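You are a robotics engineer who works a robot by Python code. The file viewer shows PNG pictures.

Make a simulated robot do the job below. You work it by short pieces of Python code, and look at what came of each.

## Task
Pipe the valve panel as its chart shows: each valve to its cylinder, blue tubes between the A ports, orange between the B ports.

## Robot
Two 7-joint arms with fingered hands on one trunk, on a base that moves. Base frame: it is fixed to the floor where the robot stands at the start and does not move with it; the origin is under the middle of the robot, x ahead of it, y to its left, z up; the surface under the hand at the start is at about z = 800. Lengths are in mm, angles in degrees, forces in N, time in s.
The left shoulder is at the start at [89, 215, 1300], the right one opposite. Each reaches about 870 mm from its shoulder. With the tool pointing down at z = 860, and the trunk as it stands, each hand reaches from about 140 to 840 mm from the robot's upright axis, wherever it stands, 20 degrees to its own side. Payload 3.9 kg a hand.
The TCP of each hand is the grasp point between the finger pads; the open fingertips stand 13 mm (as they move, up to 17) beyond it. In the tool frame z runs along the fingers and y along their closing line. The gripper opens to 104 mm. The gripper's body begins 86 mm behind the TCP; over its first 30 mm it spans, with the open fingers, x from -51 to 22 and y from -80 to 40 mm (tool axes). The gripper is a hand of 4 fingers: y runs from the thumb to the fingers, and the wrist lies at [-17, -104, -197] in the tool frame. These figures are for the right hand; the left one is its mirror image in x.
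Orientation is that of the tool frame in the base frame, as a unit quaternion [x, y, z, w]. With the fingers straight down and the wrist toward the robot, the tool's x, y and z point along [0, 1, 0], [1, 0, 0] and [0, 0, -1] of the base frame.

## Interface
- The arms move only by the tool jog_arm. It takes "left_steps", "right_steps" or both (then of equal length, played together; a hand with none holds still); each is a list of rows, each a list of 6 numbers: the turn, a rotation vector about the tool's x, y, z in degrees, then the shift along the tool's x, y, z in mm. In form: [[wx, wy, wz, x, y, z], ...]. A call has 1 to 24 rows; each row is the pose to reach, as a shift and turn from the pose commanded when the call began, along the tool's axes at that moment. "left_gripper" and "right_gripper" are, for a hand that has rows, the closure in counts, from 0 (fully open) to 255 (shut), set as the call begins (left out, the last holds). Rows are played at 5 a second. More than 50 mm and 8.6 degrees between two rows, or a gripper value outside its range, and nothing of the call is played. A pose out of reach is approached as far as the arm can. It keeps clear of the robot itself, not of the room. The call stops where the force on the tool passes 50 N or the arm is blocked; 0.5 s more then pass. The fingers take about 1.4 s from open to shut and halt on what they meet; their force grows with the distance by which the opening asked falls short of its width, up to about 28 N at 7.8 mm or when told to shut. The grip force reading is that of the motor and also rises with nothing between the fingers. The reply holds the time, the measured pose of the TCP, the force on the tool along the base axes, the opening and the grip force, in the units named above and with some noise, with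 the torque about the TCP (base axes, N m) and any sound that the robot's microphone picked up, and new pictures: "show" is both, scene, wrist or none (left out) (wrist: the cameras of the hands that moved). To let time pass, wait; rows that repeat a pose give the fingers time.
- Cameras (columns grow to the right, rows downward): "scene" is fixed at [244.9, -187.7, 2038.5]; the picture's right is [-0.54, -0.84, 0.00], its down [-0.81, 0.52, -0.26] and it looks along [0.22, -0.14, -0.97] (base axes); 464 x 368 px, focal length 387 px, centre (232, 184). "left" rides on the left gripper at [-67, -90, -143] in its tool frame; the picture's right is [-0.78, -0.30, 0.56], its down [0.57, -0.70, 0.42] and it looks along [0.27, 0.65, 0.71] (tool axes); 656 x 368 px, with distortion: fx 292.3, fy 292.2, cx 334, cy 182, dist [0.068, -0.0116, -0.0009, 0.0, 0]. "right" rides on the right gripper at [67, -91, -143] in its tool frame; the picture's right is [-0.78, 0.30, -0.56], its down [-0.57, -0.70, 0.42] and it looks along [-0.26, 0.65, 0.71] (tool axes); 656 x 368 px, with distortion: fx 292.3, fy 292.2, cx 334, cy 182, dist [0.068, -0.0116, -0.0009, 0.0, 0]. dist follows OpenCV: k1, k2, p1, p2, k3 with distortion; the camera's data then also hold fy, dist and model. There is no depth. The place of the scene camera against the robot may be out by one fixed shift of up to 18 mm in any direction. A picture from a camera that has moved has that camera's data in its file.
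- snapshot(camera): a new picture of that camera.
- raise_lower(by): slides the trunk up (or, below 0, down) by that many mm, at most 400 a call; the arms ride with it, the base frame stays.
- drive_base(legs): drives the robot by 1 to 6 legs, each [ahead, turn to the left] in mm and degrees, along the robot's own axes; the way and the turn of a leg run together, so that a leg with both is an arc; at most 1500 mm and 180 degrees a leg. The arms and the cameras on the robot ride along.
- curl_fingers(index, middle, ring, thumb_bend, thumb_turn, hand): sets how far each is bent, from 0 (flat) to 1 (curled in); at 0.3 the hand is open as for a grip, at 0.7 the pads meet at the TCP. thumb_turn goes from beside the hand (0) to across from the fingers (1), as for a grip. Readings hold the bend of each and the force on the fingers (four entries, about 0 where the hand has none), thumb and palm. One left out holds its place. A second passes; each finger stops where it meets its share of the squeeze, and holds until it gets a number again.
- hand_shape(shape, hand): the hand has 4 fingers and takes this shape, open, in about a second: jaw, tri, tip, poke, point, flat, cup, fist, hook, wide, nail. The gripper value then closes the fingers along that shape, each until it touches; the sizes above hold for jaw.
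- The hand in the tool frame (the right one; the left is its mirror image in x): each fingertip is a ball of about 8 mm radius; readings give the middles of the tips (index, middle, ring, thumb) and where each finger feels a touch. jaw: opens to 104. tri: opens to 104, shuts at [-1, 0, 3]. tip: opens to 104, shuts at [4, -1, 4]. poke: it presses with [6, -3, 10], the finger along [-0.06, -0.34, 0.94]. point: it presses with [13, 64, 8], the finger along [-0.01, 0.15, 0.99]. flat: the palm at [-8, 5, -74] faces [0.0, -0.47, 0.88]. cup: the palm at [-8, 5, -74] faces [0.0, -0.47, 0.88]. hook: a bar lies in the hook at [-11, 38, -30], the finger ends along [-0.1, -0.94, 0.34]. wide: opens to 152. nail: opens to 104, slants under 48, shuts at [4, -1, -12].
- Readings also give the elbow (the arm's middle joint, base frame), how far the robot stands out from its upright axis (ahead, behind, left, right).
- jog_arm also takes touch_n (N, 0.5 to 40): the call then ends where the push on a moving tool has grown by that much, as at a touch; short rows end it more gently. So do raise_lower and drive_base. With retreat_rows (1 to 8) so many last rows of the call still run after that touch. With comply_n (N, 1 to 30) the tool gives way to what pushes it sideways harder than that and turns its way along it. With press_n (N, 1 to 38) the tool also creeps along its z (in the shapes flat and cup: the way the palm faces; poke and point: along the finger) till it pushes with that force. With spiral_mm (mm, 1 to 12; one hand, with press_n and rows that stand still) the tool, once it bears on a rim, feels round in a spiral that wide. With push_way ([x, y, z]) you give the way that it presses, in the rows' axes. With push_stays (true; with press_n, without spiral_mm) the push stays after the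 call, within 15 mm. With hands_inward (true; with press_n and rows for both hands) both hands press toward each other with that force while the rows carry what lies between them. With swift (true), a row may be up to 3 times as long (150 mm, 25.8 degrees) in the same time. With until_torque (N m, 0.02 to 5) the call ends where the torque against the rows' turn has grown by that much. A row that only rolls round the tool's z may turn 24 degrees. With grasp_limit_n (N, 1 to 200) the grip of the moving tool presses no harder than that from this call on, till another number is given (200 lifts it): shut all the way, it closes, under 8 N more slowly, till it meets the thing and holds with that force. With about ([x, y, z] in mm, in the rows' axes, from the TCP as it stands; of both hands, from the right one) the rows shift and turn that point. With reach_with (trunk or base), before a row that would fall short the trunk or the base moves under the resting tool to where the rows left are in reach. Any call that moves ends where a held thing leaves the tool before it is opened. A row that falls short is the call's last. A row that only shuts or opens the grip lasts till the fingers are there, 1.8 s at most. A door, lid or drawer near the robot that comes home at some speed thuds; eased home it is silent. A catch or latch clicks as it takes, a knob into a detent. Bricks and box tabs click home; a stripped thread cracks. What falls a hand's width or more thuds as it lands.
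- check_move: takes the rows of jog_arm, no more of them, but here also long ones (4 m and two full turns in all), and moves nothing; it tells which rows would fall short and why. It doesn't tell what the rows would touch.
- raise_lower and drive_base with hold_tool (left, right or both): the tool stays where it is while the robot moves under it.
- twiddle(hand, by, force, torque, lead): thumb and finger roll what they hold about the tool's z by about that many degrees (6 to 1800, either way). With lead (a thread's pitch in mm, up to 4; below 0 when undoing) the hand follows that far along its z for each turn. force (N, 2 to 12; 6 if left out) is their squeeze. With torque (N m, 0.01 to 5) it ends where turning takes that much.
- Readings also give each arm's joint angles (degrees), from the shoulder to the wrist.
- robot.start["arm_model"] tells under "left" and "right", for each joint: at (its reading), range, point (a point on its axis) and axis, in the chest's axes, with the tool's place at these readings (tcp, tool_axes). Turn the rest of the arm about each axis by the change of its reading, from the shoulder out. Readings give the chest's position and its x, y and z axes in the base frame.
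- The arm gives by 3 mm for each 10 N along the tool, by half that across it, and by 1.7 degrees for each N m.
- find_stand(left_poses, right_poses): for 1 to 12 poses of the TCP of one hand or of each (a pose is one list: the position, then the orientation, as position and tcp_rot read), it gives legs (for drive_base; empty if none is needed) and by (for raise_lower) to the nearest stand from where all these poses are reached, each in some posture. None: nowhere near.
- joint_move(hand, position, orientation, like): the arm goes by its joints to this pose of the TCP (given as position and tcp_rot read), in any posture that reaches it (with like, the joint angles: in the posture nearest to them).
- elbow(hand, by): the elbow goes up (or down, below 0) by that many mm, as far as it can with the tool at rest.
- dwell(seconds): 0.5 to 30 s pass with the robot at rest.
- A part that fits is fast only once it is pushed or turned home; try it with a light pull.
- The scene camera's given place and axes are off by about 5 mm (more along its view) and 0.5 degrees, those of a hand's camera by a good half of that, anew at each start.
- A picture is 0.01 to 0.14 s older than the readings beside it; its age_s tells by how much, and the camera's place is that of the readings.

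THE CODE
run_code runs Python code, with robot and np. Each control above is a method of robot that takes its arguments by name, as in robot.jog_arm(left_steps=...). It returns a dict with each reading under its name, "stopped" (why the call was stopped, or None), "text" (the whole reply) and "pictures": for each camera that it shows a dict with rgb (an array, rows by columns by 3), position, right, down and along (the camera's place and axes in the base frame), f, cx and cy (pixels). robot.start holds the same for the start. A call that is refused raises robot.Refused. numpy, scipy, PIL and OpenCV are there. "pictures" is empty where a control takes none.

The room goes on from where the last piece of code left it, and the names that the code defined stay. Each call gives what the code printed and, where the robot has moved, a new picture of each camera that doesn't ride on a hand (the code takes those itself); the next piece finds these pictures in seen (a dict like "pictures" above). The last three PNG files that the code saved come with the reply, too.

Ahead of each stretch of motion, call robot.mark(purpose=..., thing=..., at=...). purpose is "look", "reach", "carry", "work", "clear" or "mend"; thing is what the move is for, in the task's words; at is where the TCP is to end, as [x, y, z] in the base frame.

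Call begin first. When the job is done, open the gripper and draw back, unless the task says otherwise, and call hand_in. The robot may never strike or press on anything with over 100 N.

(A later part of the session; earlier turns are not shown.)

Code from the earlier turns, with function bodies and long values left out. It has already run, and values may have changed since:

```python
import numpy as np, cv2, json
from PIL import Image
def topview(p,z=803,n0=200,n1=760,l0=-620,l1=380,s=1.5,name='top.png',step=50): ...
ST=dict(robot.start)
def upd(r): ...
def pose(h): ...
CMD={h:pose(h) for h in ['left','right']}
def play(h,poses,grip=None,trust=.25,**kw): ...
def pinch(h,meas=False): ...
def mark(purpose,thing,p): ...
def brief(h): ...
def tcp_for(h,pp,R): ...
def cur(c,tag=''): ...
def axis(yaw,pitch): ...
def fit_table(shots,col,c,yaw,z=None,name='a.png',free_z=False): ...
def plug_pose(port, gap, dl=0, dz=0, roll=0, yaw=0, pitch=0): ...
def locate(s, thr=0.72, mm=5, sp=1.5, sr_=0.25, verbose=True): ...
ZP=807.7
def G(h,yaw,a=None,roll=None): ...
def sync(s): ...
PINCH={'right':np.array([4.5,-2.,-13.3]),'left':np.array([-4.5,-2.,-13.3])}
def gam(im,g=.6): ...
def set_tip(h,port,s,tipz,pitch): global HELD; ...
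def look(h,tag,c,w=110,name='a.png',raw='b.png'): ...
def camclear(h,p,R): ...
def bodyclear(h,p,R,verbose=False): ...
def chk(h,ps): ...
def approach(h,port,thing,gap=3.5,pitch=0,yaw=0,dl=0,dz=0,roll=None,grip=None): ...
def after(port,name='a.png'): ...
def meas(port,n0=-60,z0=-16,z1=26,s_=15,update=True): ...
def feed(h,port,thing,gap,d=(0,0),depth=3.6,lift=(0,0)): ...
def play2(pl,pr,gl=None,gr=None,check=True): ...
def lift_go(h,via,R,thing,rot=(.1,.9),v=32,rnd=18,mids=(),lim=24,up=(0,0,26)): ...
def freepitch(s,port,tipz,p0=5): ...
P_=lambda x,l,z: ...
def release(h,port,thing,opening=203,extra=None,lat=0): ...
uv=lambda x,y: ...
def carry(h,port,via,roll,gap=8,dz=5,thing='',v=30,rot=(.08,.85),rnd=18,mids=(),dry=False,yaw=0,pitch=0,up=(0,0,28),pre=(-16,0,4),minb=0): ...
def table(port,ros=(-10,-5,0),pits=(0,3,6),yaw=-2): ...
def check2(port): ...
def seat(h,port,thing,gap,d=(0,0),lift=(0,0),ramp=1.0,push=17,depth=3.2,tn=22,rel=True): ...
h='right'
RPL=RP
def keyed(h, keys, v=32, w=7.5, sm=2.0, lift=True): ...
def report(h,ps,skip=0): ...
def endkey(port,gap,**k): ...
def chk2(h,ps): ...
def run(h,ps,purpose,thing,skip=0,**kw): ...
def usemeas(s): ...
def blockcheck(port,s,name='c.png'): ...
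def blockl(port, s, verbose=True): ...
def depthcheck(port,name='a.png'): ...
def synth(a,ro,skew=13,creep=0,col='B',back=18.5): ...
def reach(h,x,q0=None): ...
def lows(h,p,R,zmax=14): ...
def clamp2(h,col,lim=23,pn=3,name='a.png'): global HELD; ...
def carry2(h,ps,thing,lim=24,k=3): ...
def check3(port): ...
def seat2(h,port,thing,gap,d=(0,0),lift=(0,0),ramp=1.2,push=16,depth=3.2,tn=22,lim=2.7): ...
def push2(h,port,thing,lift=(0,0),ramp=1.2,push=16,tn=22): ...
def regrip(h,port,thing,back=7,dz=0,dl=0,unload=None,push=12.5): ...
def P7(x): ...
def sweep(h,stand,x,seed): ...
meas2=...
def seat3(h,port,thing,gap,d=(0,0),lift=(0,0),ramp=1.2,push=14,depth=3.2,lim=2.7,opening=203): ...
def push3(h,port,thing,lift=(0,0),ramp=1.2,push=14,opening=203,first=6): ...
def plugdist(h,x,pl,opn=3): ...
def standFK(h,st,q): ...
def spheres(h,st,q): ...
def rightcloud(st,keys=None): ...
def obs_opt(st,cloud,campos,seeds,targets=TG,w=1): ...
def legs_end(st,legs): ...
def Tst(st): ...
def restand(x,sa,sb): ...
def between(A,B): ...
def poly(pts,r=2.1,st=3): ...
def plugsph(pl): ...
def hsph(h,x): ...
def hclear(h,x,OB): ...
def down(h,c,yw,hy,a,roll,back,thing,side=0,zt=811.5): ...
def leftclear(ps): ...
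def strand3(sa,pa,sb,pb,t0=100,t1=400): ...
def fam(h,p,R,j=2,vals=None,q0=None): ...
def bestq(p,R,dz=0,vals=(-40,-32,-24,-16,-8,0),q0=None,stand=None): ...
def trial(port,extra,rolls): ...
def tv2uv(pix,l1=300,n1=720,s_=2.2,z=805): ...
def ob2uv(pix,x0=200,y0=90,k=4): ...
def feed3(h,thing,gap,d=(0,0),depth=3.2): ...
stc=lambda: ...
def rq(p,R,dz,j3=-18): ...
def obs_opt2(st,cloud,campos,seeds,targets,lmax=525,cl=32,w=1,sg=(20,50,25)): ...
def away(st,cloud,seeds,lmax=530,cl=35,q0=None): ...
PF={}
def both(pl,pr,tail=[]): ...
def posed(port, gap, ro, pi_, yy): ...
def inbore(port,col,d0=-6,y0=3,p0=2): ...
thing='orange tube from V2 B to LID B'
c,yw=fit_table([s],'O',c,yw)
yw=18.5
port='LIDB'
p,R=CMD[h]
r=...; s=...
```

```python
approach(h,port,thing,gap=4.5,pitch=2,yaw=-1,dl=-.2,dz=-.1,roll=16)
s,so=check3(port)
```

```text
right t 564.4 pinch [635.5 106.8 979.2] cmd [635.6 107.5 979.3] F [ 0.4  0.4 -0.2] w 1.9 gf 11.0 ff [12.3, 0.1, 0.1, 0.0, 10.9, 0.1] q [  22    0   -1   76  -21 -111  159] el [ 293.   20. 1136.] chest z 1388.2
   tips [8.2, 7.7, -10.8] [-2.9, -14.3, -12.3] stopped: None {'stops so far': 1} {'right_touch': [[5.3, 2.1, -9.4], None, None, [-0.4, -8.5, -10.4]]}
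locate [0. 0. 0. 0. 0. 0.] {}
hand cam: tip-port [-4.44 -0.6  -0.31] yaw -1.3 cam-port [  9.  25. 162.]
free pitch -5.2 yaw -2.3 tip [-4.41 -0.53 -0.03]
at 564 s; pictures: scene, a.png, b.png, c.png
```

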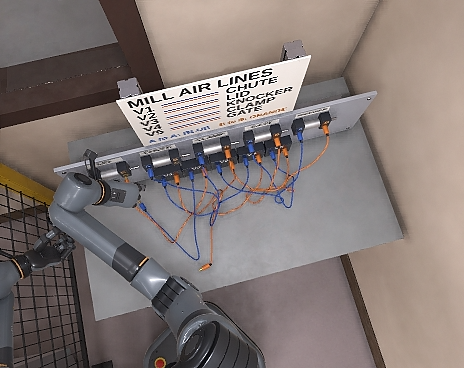

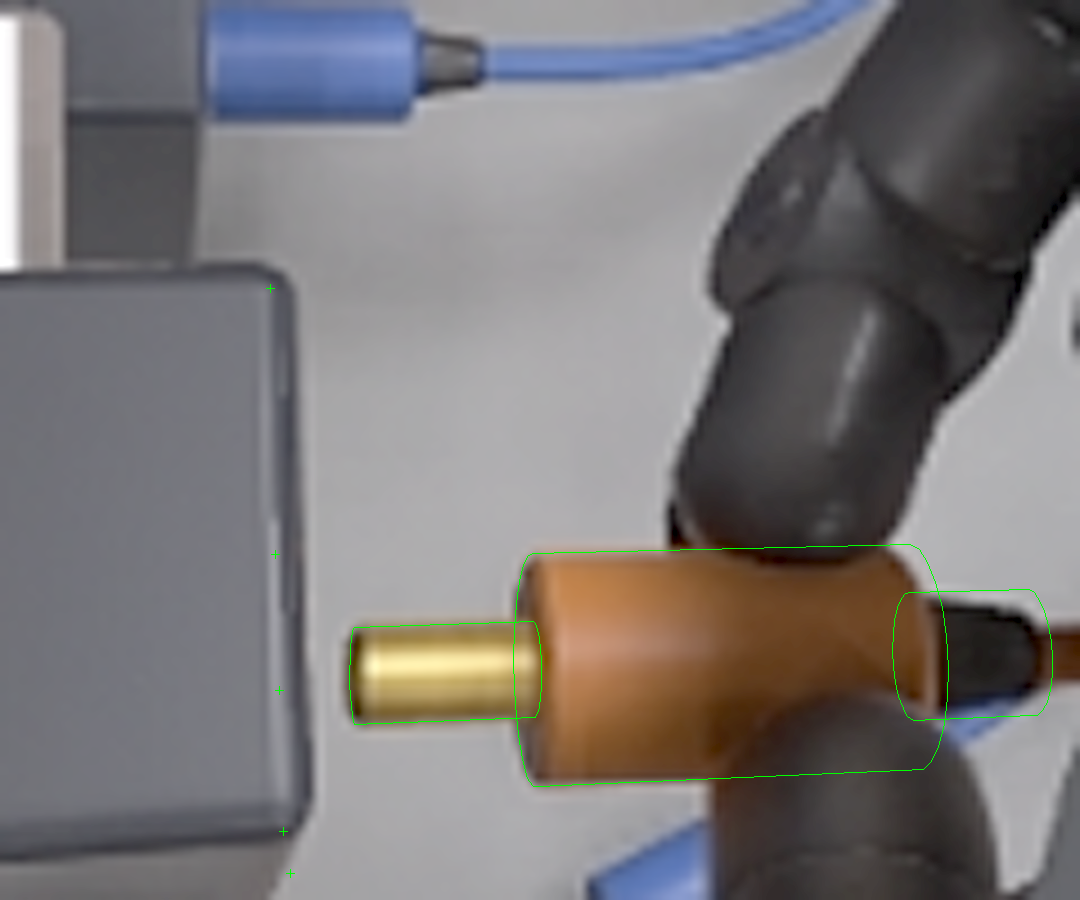

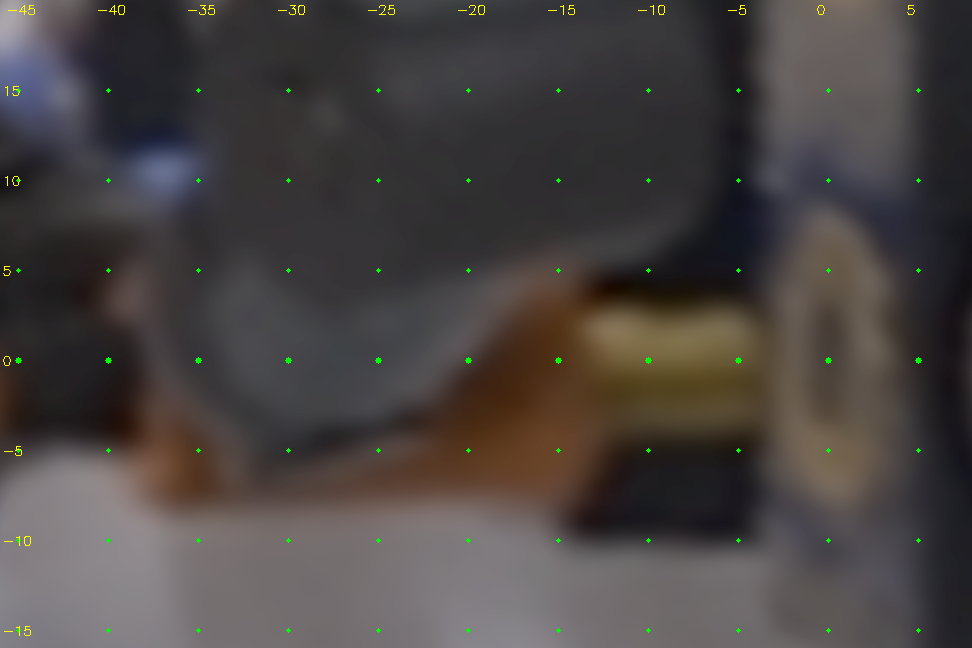

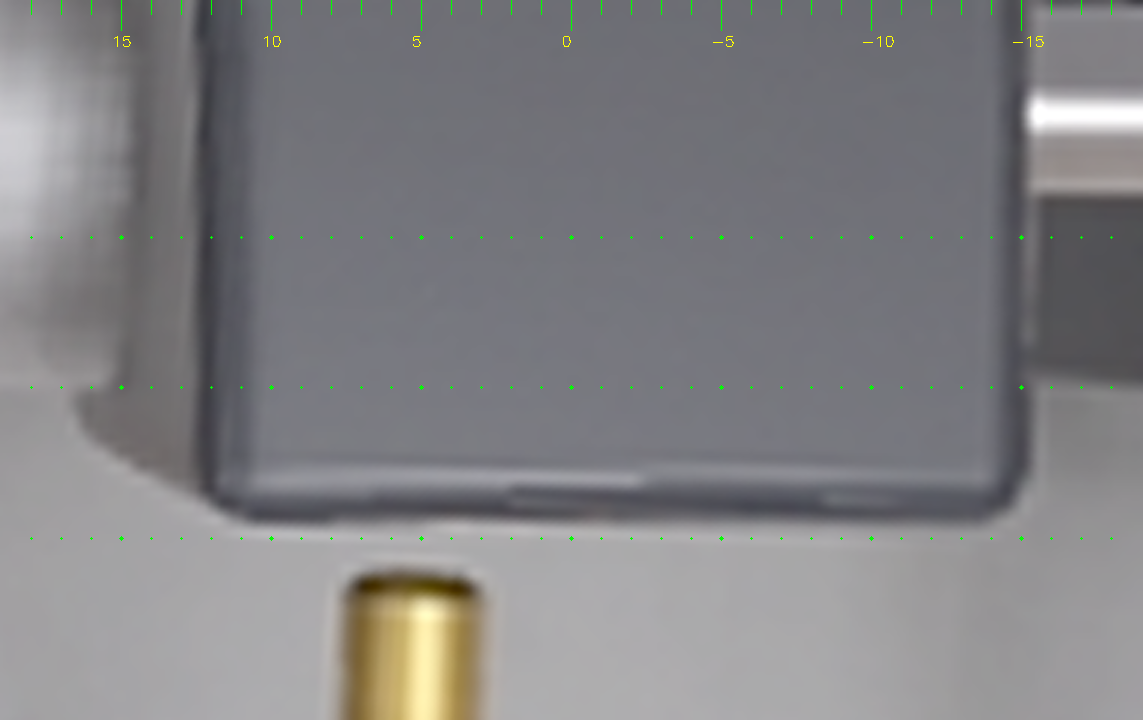

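```python
ok=seat3(h,port,thing,3.6,d=(-.9,.2),lift=(0,.9),push=12,depth=3.5); print(ok)
s,so=after(port)
```

```text
fed F [-1.3 -1.5 -0.1] None thumb [-2.9, -14.3, -12.3]
at seal F [-2.  -1.4 -1.2] ff [25.7, 0.0, 0.1, 0.0, 24.8, 0.1] None
right t 568.2 pinch [655.7 105.4 979.7] cmd [660.7 107.8 980.4] F [-10.9  -3.7  -1. ] w 0.0 gf 28.1 ff [28.6, 0.0, 0.0, 0.0, 25.8, 0.1] q [  26    2    0   70  -20 -109  159] el [ 311.   25. 1142.] chest z 1389.7
   tips [8.2, 7.7, -10.8] [-6.7, -10.9, -14.6] stopped: None {'heard': 'snap', 'stops so far': 1} {'right_touch': [[4.1, 2.7, -6.5], None, None, [-3.1, -6.2, -7.2]]}
HEARD snap moved [ 7.  -1.8 -0.8]
PULL [ 2.2 -1.5 -0.2] pinch [652.4 106.9 981.3]
True
at 570 s; pictures: scene, a.png
```

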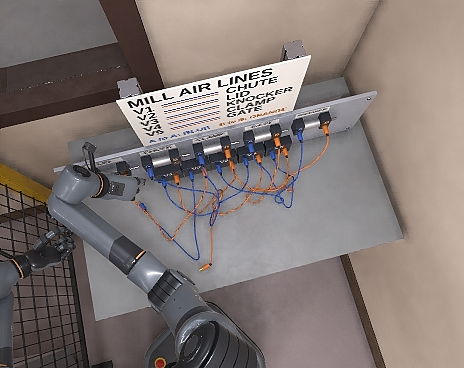

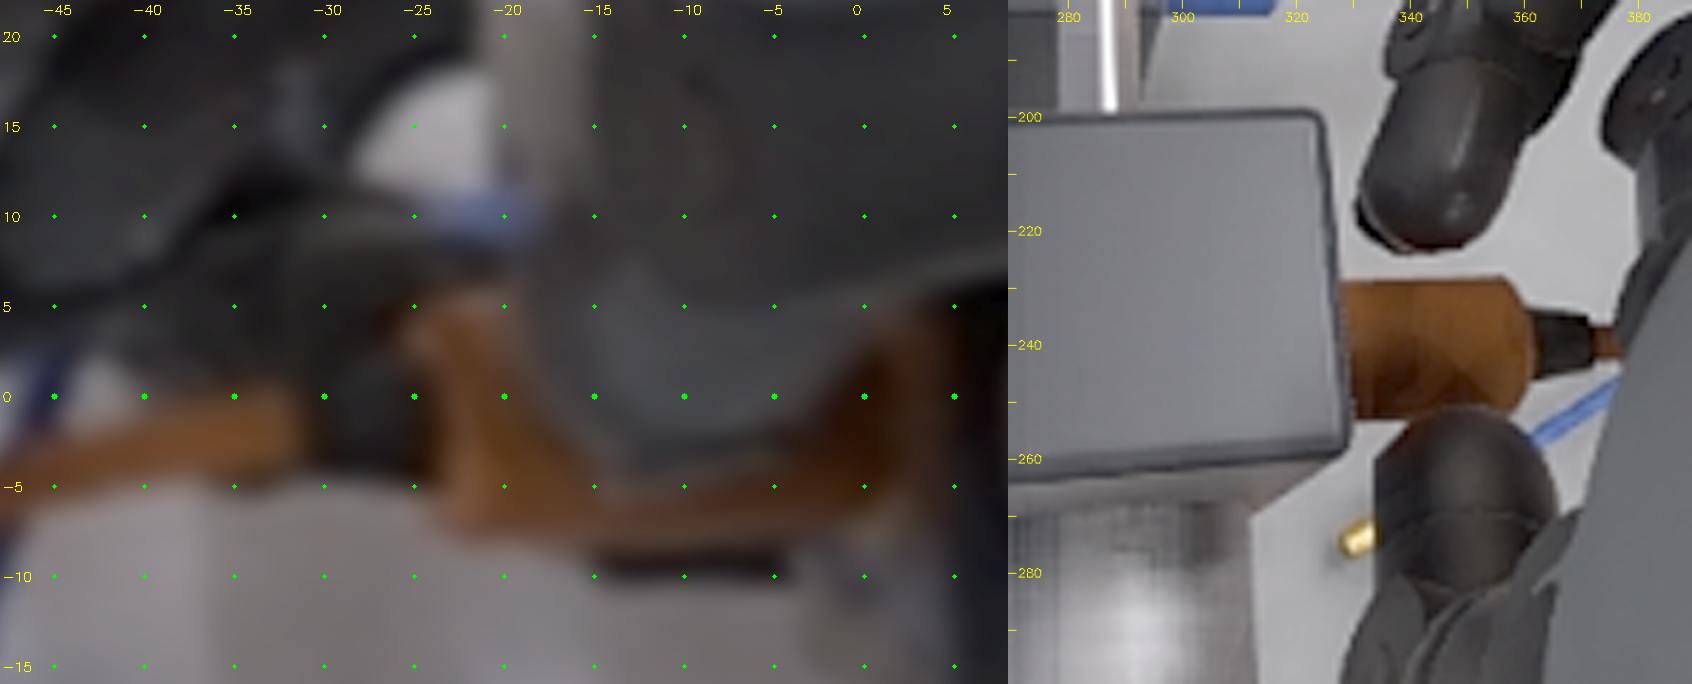

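```python
brief(h); so=cur('left','o'); locate(so,thr=.75); so['pc']=so['pk']
Image.fromarray(cv2.resize(gam(so['p']['rgb'])[::-1,::-1],None,fx=2,fy=2,interpolation=cv2.INTER_CUBIC)).save('b.png')
sc=cur('scene','survey'); Image.fromarray(gam(topview(sc['p'],z=805,l0=-300,l1=300,n0=280,n1=720,s=2.2,name=None,step=50),.8)).save('c.png')
PF['B1b']=fit_table([so],'B',np.array((619,115)),20); print(PF['B1b'])
```

```text
right t 570.0 pinch [653.6 106.  981.9] cmd [653.6 106.6 980.4] F [ 0.1 -0.2  0.2] w 2.7 gf 0.1 ff [0.9, 0.0, 0.0, 0.1, 0.5, 0.0] q [  26    1    0   72  -20 -109  158] el [ 309.   24. 1140.] chest z 1388.8
   tips [7.9, 8.0, -11.3] [-4.9, -14.4, -13.0] stopped: None {'stops so far': 1} {'right_touch': [[3.7, 2.7, -9.1], None, None, [-2.8, -6.7, -9.2]]}
locate [ 0.27 -0.14  2.11 -0.11 -0.1   0.01] {'LIDA': (0.91, [-0.0, -0.1])}
(array([619.94, 113.41, 807.7 ]), np.float64(24.030123457204695))
at 570 s; pictures: b.png, c.png, a.png
```

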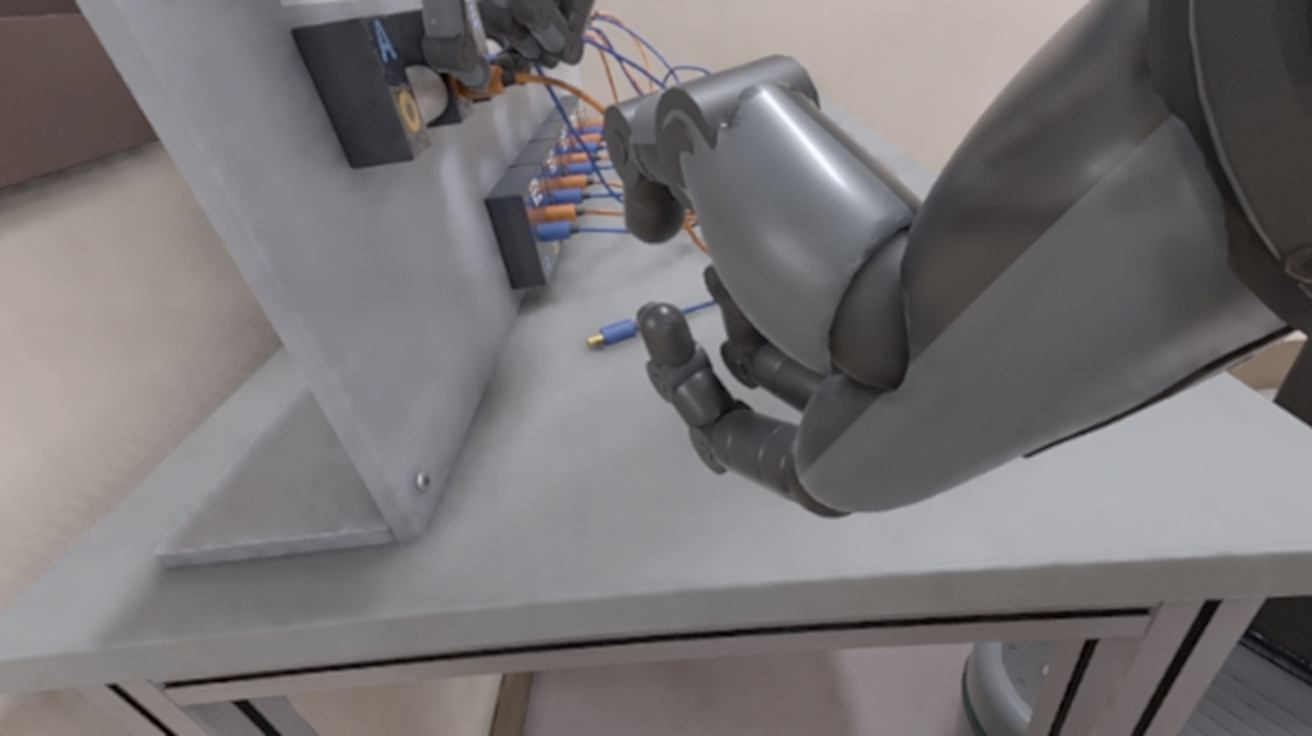

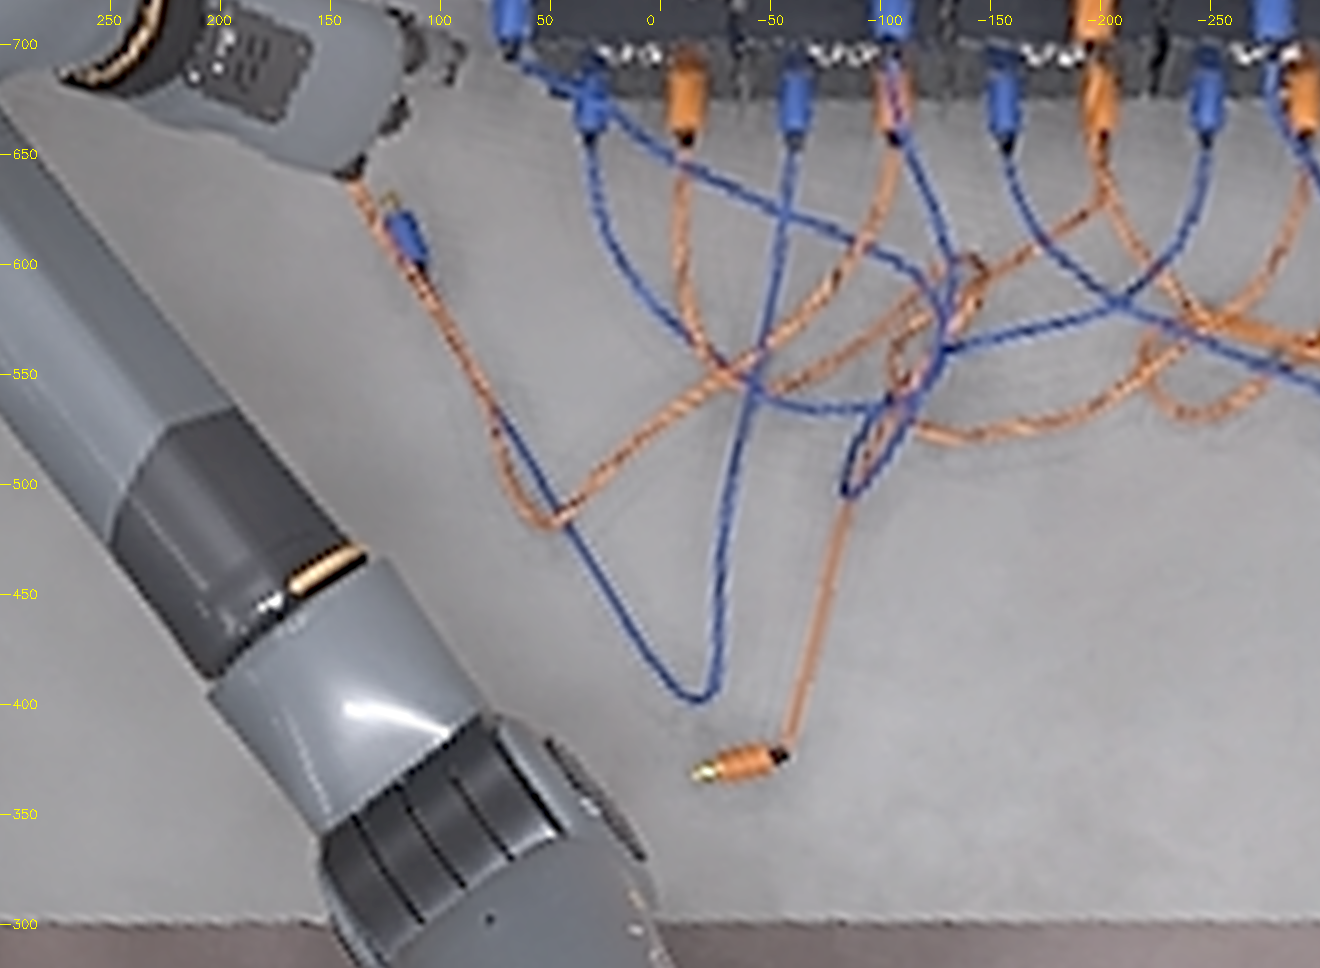

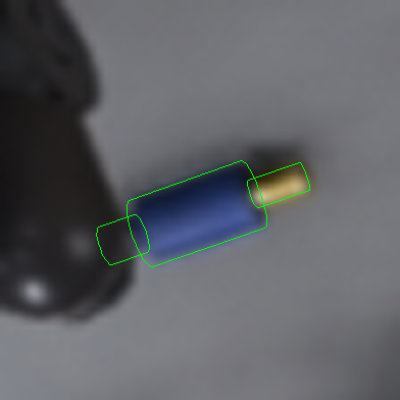

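```python
thing='blue tube from V2 A to LID A'
c,yw=PF['B1b']; g=pinch(h); R0=CMD[h][1]; hy=17; Rg=G(h,hy,27,3); gp=np.r_[c[:2],ZP]-17.5*axis(yw,0)[:,0]
keys=[(g+[-14,0,16],R0),((612,130,1000),G(h,-15,25,14)),((592,172,955),G(h,2,26,9)),((588,172,865),G(h,14,27,5)),((598,135,840),Rg),((gp[0],gp[1],836),Rg)]
ps=keyed(h,keys,v=28,w=7.5); lc=leftclear(ps); print('left',lc, chk(h,ps+[(tcp_for(h,(gp[0],gp[1],z),Rg),Rg) for z in(822,808)])[:200])
if lc>15:
    r=run(h,ps,'reach',thing,skip=2,grip=197)
    if r is not None:
        s=look(h,'hov',c,w=90,name='c.png'); sync(s); c,yw=fit_table([s],'B',c,yw); print(c,yw)
```

```text
left 69 every row is in reach
13 rows every row is in reach | cam 77 arm 52 body 21 j6 -111 j2 -0
right t 573.4 pinch [602.5 105.8 837.1] cmd [604.  106.3 836. ] F [-0.3  0.1  0.9] w 23.7 gf 0.2 ff [0.0, 0.0, 0.0, 0.0, 0.0, 0.0] q [  6  11 -27  68 -30 -77 150] el [ 248.  -68. 1107.] chest z 1389.3
   tips [9.1, 18.9, -12.1] [-0.2, -21.5, -13.1] stopped: None {'stops so far': 1} {}
locate [0. 0. 0. 0. 0. 0.] {}
[620.71 115.45 807.7 ] 24.0568450986241
at 574 s; pictures: scene, b.png, c.png, a.png
```

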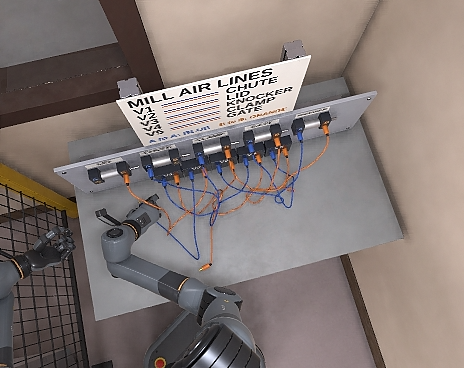

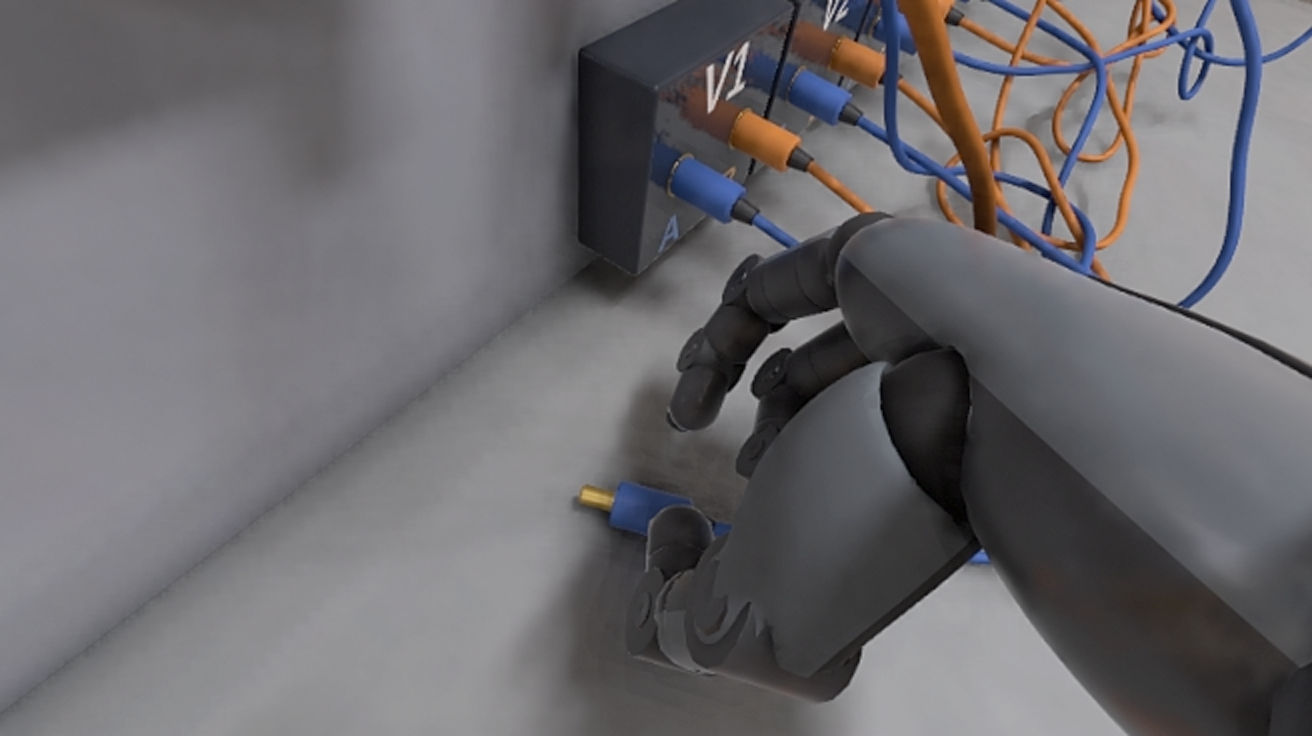

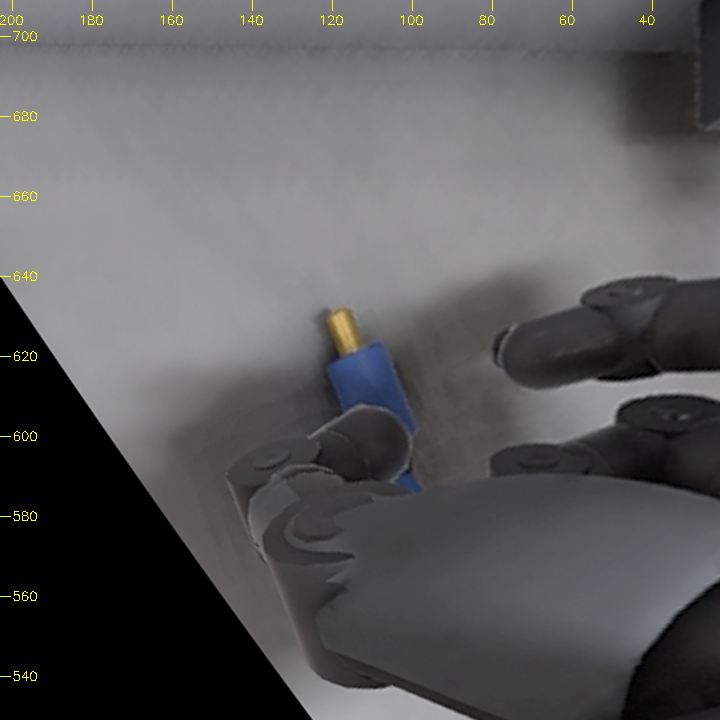

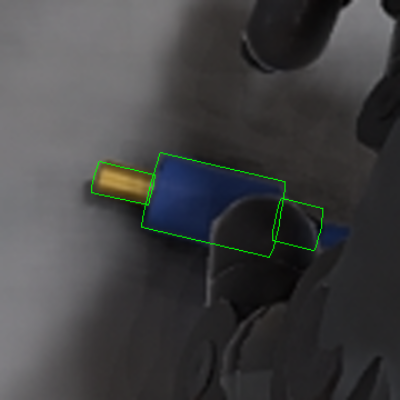

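```python
yw=23
if down(h,c,yw,19,27,2,18.8,thing):
    s=cur(h,'dn'); locate(s); s['pc']=s['pk']; c1,y1=fit_table([s],'B',c,yw,name='b.png'); pt,Rt=s['true']; e=axis(y1,0).T@(pt+Rt@PINCH[h]-c1); print(c1,y1,'pinch in plug axes',e)
    if -20<e[0]<-16.5 and abs(e[1])<3 and pinch(h,True)[2]<812.3:
        s=clamp2(h,'B',pn=3.5,lim=24)
    Image.fromarray(cv2.resize(gam(s['p']['rgb'][130:330,220:440],.6),None,fx=5,fy=5,interpolation=cv2.INTER_CUBIC)).save('c.png')
```

```text
STOP/short: stopped in row 4 (right hand): the force on the tool changed by as much as was asked; the commanded pose now lies on the row's line, as far along as the tool got [-0.9  0.6  0.7]
right t 576.5 pinch [602.7 108.7 809.7] cmd [602.7 108.7 809.7] F [0.8 0.7 0.9] w 23.7 gf 0.1 ff [0.1, 0.0, 0.0, 0.0, 0.8, 0.0] q [  8  10 -28  61 -31 -73 152] el [ 253.  -60. 1108.] chest z 1389.3
   tips [9.1, 18.9, -12.1] [0.0, -21.1, -13.5] stopped: stopped in row 4 (right hand): the force on the tool changed by as much as was asked; the commanded pose now lies on the row's line, as far along as the tool got {'stops so far': 1, 'stopped in row 4 (right hand)': "the force on the tool changed by as much as was asked; the commanded pose now lies on the row's line, as far along as the tool got"} {'right_touch': [None, None, None, [-4.9, -13.9, -5.2]]}
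locate [0. 0. 0. 0. 0. 0.] {}
[619.07 115.2  807.7 ] 21.68925425963751 pinch in plug axes [-17.65   0.03   1.97]
right t 578.2 pinch [603.  108.5 810.1] cmd [603.  108.5 810.1] F [0.6 0.2 5.1] w 5.6 gf 24.1 ff [22.2, 0.0, 0.0, 0.0, 25.0, 0.0] q [  8  10 -28  61 -31 -73 153] el [ 253.  -60. 1108.] chest z 1389.3
   tips [7.4, 7.3, -12.9] [-1.5, -14.1, -14.0] stopped: None {'stops so far': 1} {'right_touch': [[6.6, 3.8, -8.4], None, None, [1.7, -8.4, -8.0]]}
locate [0. 0. 0. 0. 0. 0.] {}
held: pinch z 810.1 d [ 0.84 -0.31  0.44] pinch in plug axes [-17.62  -1.01   2.35] touch [[-15.5, -7.7, -1.3], [-15.6, 5.3, -3.4]]
at 578 s; pictures: scene, b.png, a.png, c.png
```

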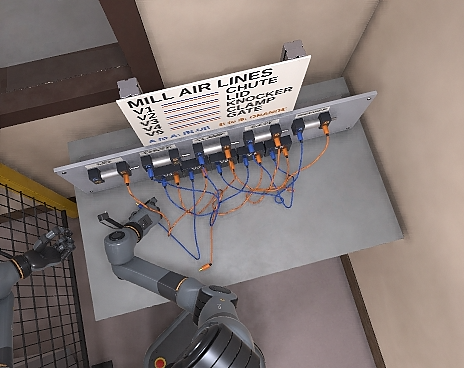

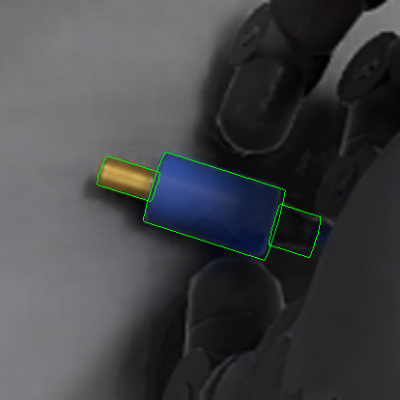

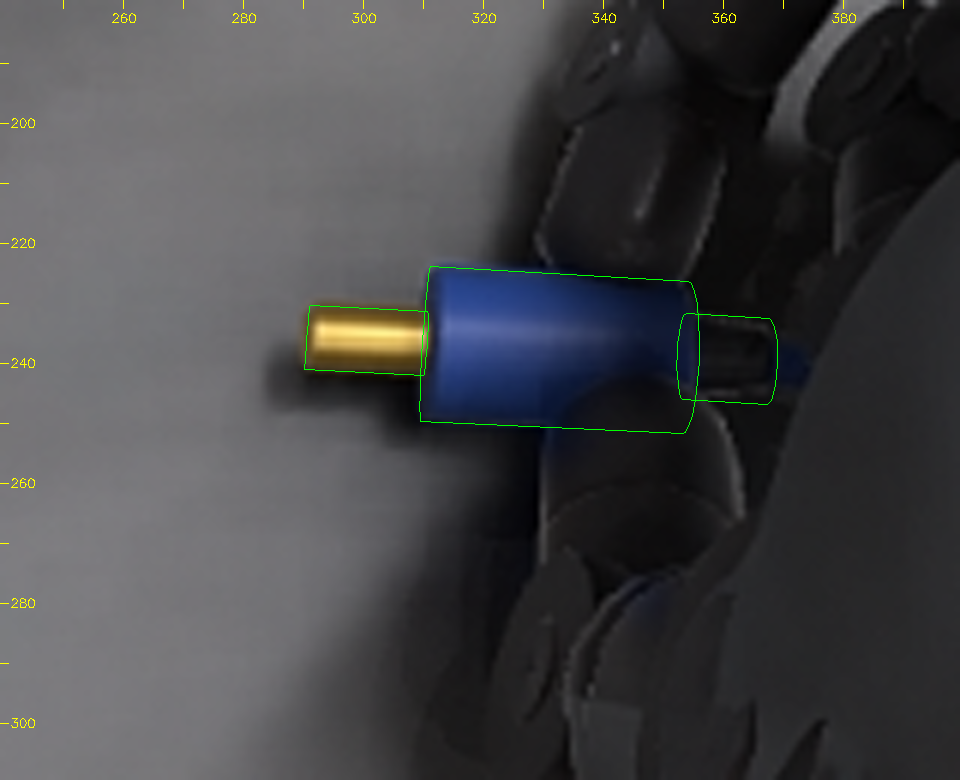

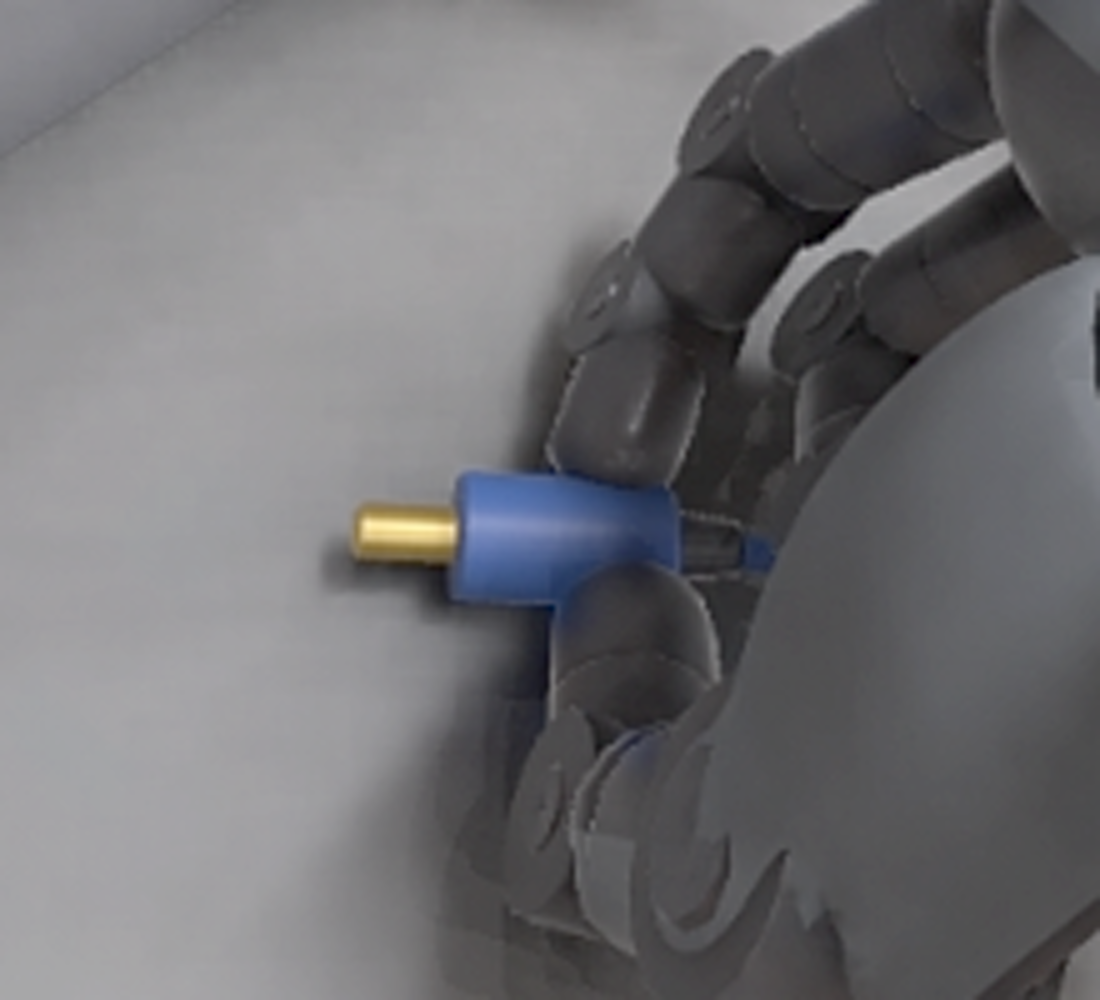

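```python
port='LIDA'; g=pinch(h); R0=CMD[h][1]; ro=18
for yy,pp in((-1,0),(-9,-3)):
    for gp_ in(4.5,-11): print(reach(h,plug_pose(port,gp_,roll=ro,pitch=pp,yaw=yy)))
keys=[(g+[-2,5,18],R0),((590,165,865),RPL(32,0,4)),((588,190,940),RPL(14,0,13)),((603,190,976),RPL(3,-2,ro)),endkey(port,13,dz=0,roll=ro,yaw=-1,pitch=-2)]
ps=keyed(h,keys,v=27,w=7); ok=report(h,ps); lc=leftclear(ps); print('left',lc)
if ok and lc>15:
    r=carry2(h,ps,thing)
    if r is not None and not r['stopped']: s,so=meas2(port); Image.fromarray(blockl(port,s)).save('c.png')
```

```text
('every row is in reach', array([  27,   -3,   -7,   69,  -22, -105,  164,    0]), 61)
('every row is in reach', array([  30,   -2,   -6,   65,  -20, -104,  164,    0]), 61)
('every row is in reach', array([  33,   -4,   -3,   62,  -20, -108,  170,    0]), 61)
('every row is in reach', array([  35,   -3,   -3,   59,  -18, -107,  170,    0]), 50)
11 rows every row is in reach | cam 83 arm 61 body 31 j6 -107 j2 -4
left 75
right t 579.3 pinch [594.4 138.9 845.3] cmd [595.3 140.1 847.2] F [-0.2 -0.5  0.3] w 3.1 gf 10.7 ff [13.9, 0.0, 0.0, 0.1, 12.9, 0.0] q [  8   7 -27  67 -31 -80 150] el [ 250.  -45. 1106.] chest z 1389.3
   tips [7.6, 8.2, -11.3] [-2.0, -12.5, -12.8] stopped: None {'stops so far': 1} {'right_touch': [[3.9, 3.4, -7.5], None, None, [-0.1, -6.7, -9.5]]}
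right t 581.4 pinch [625.6 188.4 980. ] cmd [626.2 188.9 980.6] F [ 0.7  0.2 -0.5] w 2.8 gf 11.0 ff [12.8, 0.0, 0.1, 0.0, 12.1, 0.1] q [  27   -1  -10   70  -17 -108  165] el [ 303.   40. 1146.] chest z 1390.9
   tips [7.6, 8.2, -11.3] [-2.0, -12.5, -12.8] stopped: None {'stops so far': 1} {'right_touch': [[5.0, 3.0, -8.2], None, None, [0.2, -8.4, -8.3]]}
locate [0. 0. 0. 0. 0. 0.] {}
obs [ 0.3  -0.11  1.99 -0.11 -0.09  0.01] 1
slip [-0.14  0.71  0.57] -2.6 4.5 | yaw -3.6 pitch 2.5 tip-port [-13.56   0.06   1.5 ]
at 582 s; pictures: scene, a.png, b.png, c.png
```

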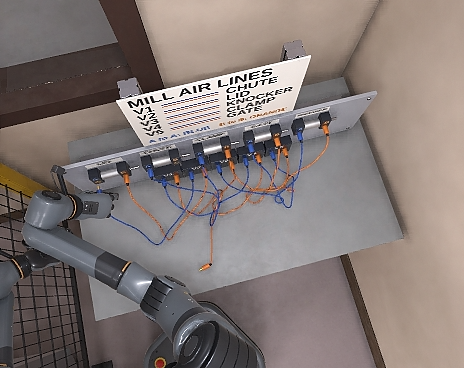

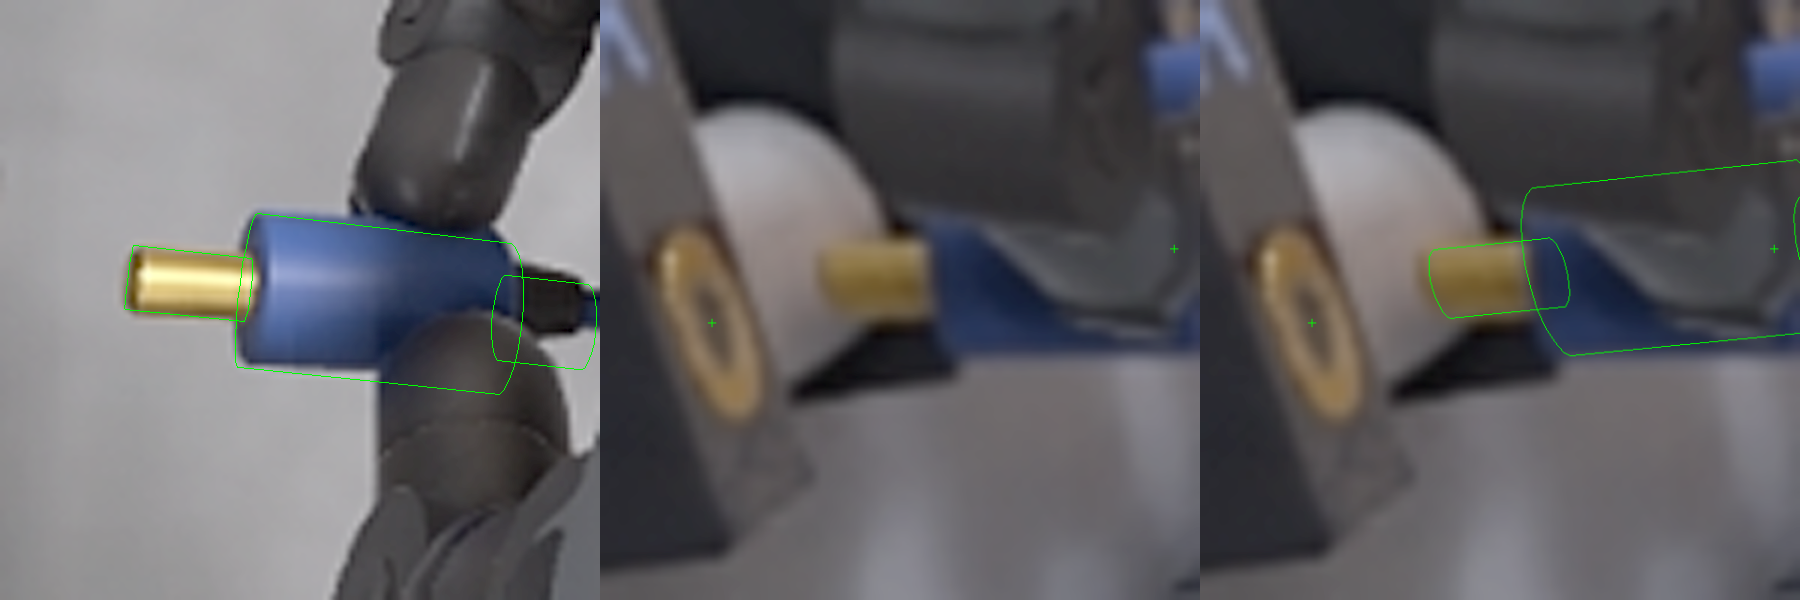

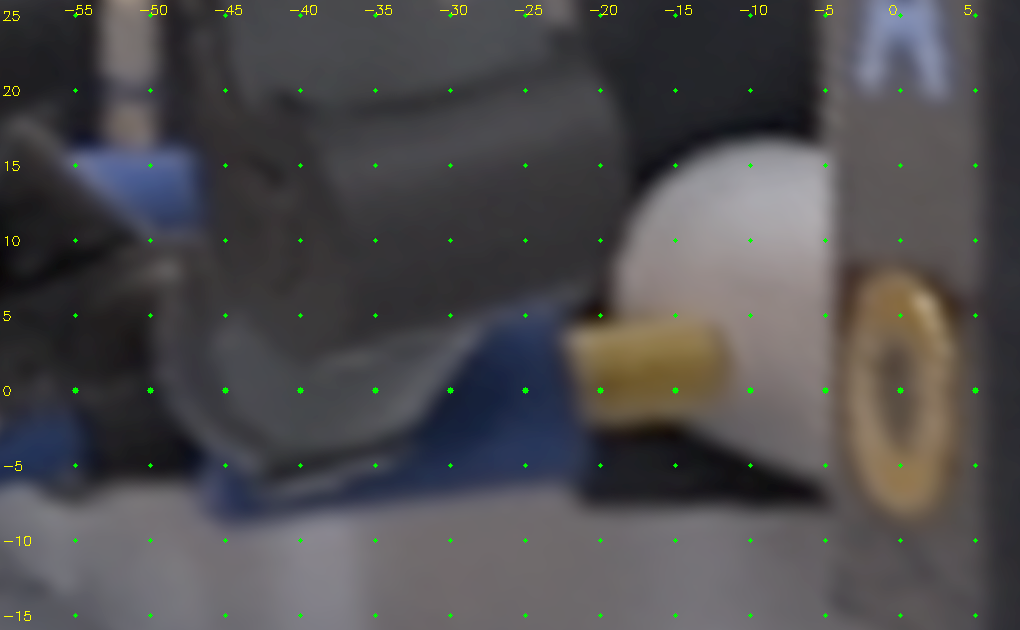

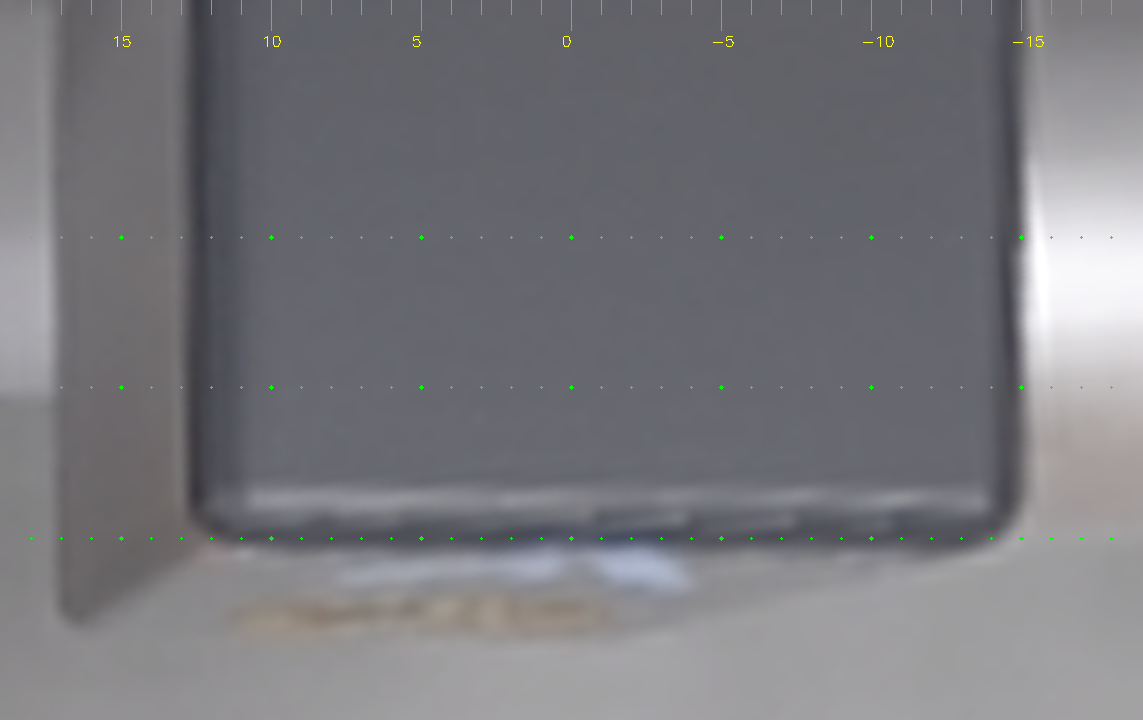

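```python
set_tip(h,port,s,1.8,6.6)
x=plug_pose(port,-11,roll=18,pitch=2,yaw=-2); bodyclear(h,*x,True); print(reach(h,x),reach(h,plug_pose(port,6,roll=18,pitch=2,yaw=-2)))
approach(h,port,thing,gap=6,pitch=2,yaw=-2,dl=-1.3,dz=-.1,roll=18)
s,so=check3(port)
```

```text
tip-port [-13.93   0.46   1.8 ] yaw 0.5 pitch 6.6 pinch in plug axes [-16.7  -0.2   4.7] d [ 0.87 -0.38  0.31]
plugs iPIP 23 | panel thIP 6 | bench iDIP 173 | cam-plugs 188 cam-panel 86 wrist [ 610.  261. 1175.]
('every row is in reach', array([  35,    0,   -6,   60,  -13, -108,  164,    0]), 44) ('every row is in reach', array([  32,   -1,   -7,   64,  -14, -110,  165,    0]), 61)
right t 582.4 pinch [635.4 188.8 980.2] cmd [633.9 188.1 980.3] F [0.4 0.5 0. ] w 2.8 gf 10.7 ff [12.8, 0.0, 0.0, 0.0, 12.0, 0.1] q [  32   -1   -7   64  -14 -110  164] el [ 320.   54. 1159.] chest z 1390.1
   tips [7.6, 8.2, -11.3] [-2.0, -12.5, -12.8] stopped: None {'stops so far': 1} {'right_touch': [[5.1, 2.6, -8.1], None, None, [-0.5, -7.7, -9.9]]}
locate [0. 0. 0. 0. 0. 0.] {}
hand cam: tip-port [-5.15 -0.8  -0.39] yaw -2.4 cam-port [ 12.  25. 162.]
free pitch -9.4 yaw -3.7 tip [-5.3  -0.67 -0.01]
at 582 s; pictures: scene, a.png, b.png, c.png
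```

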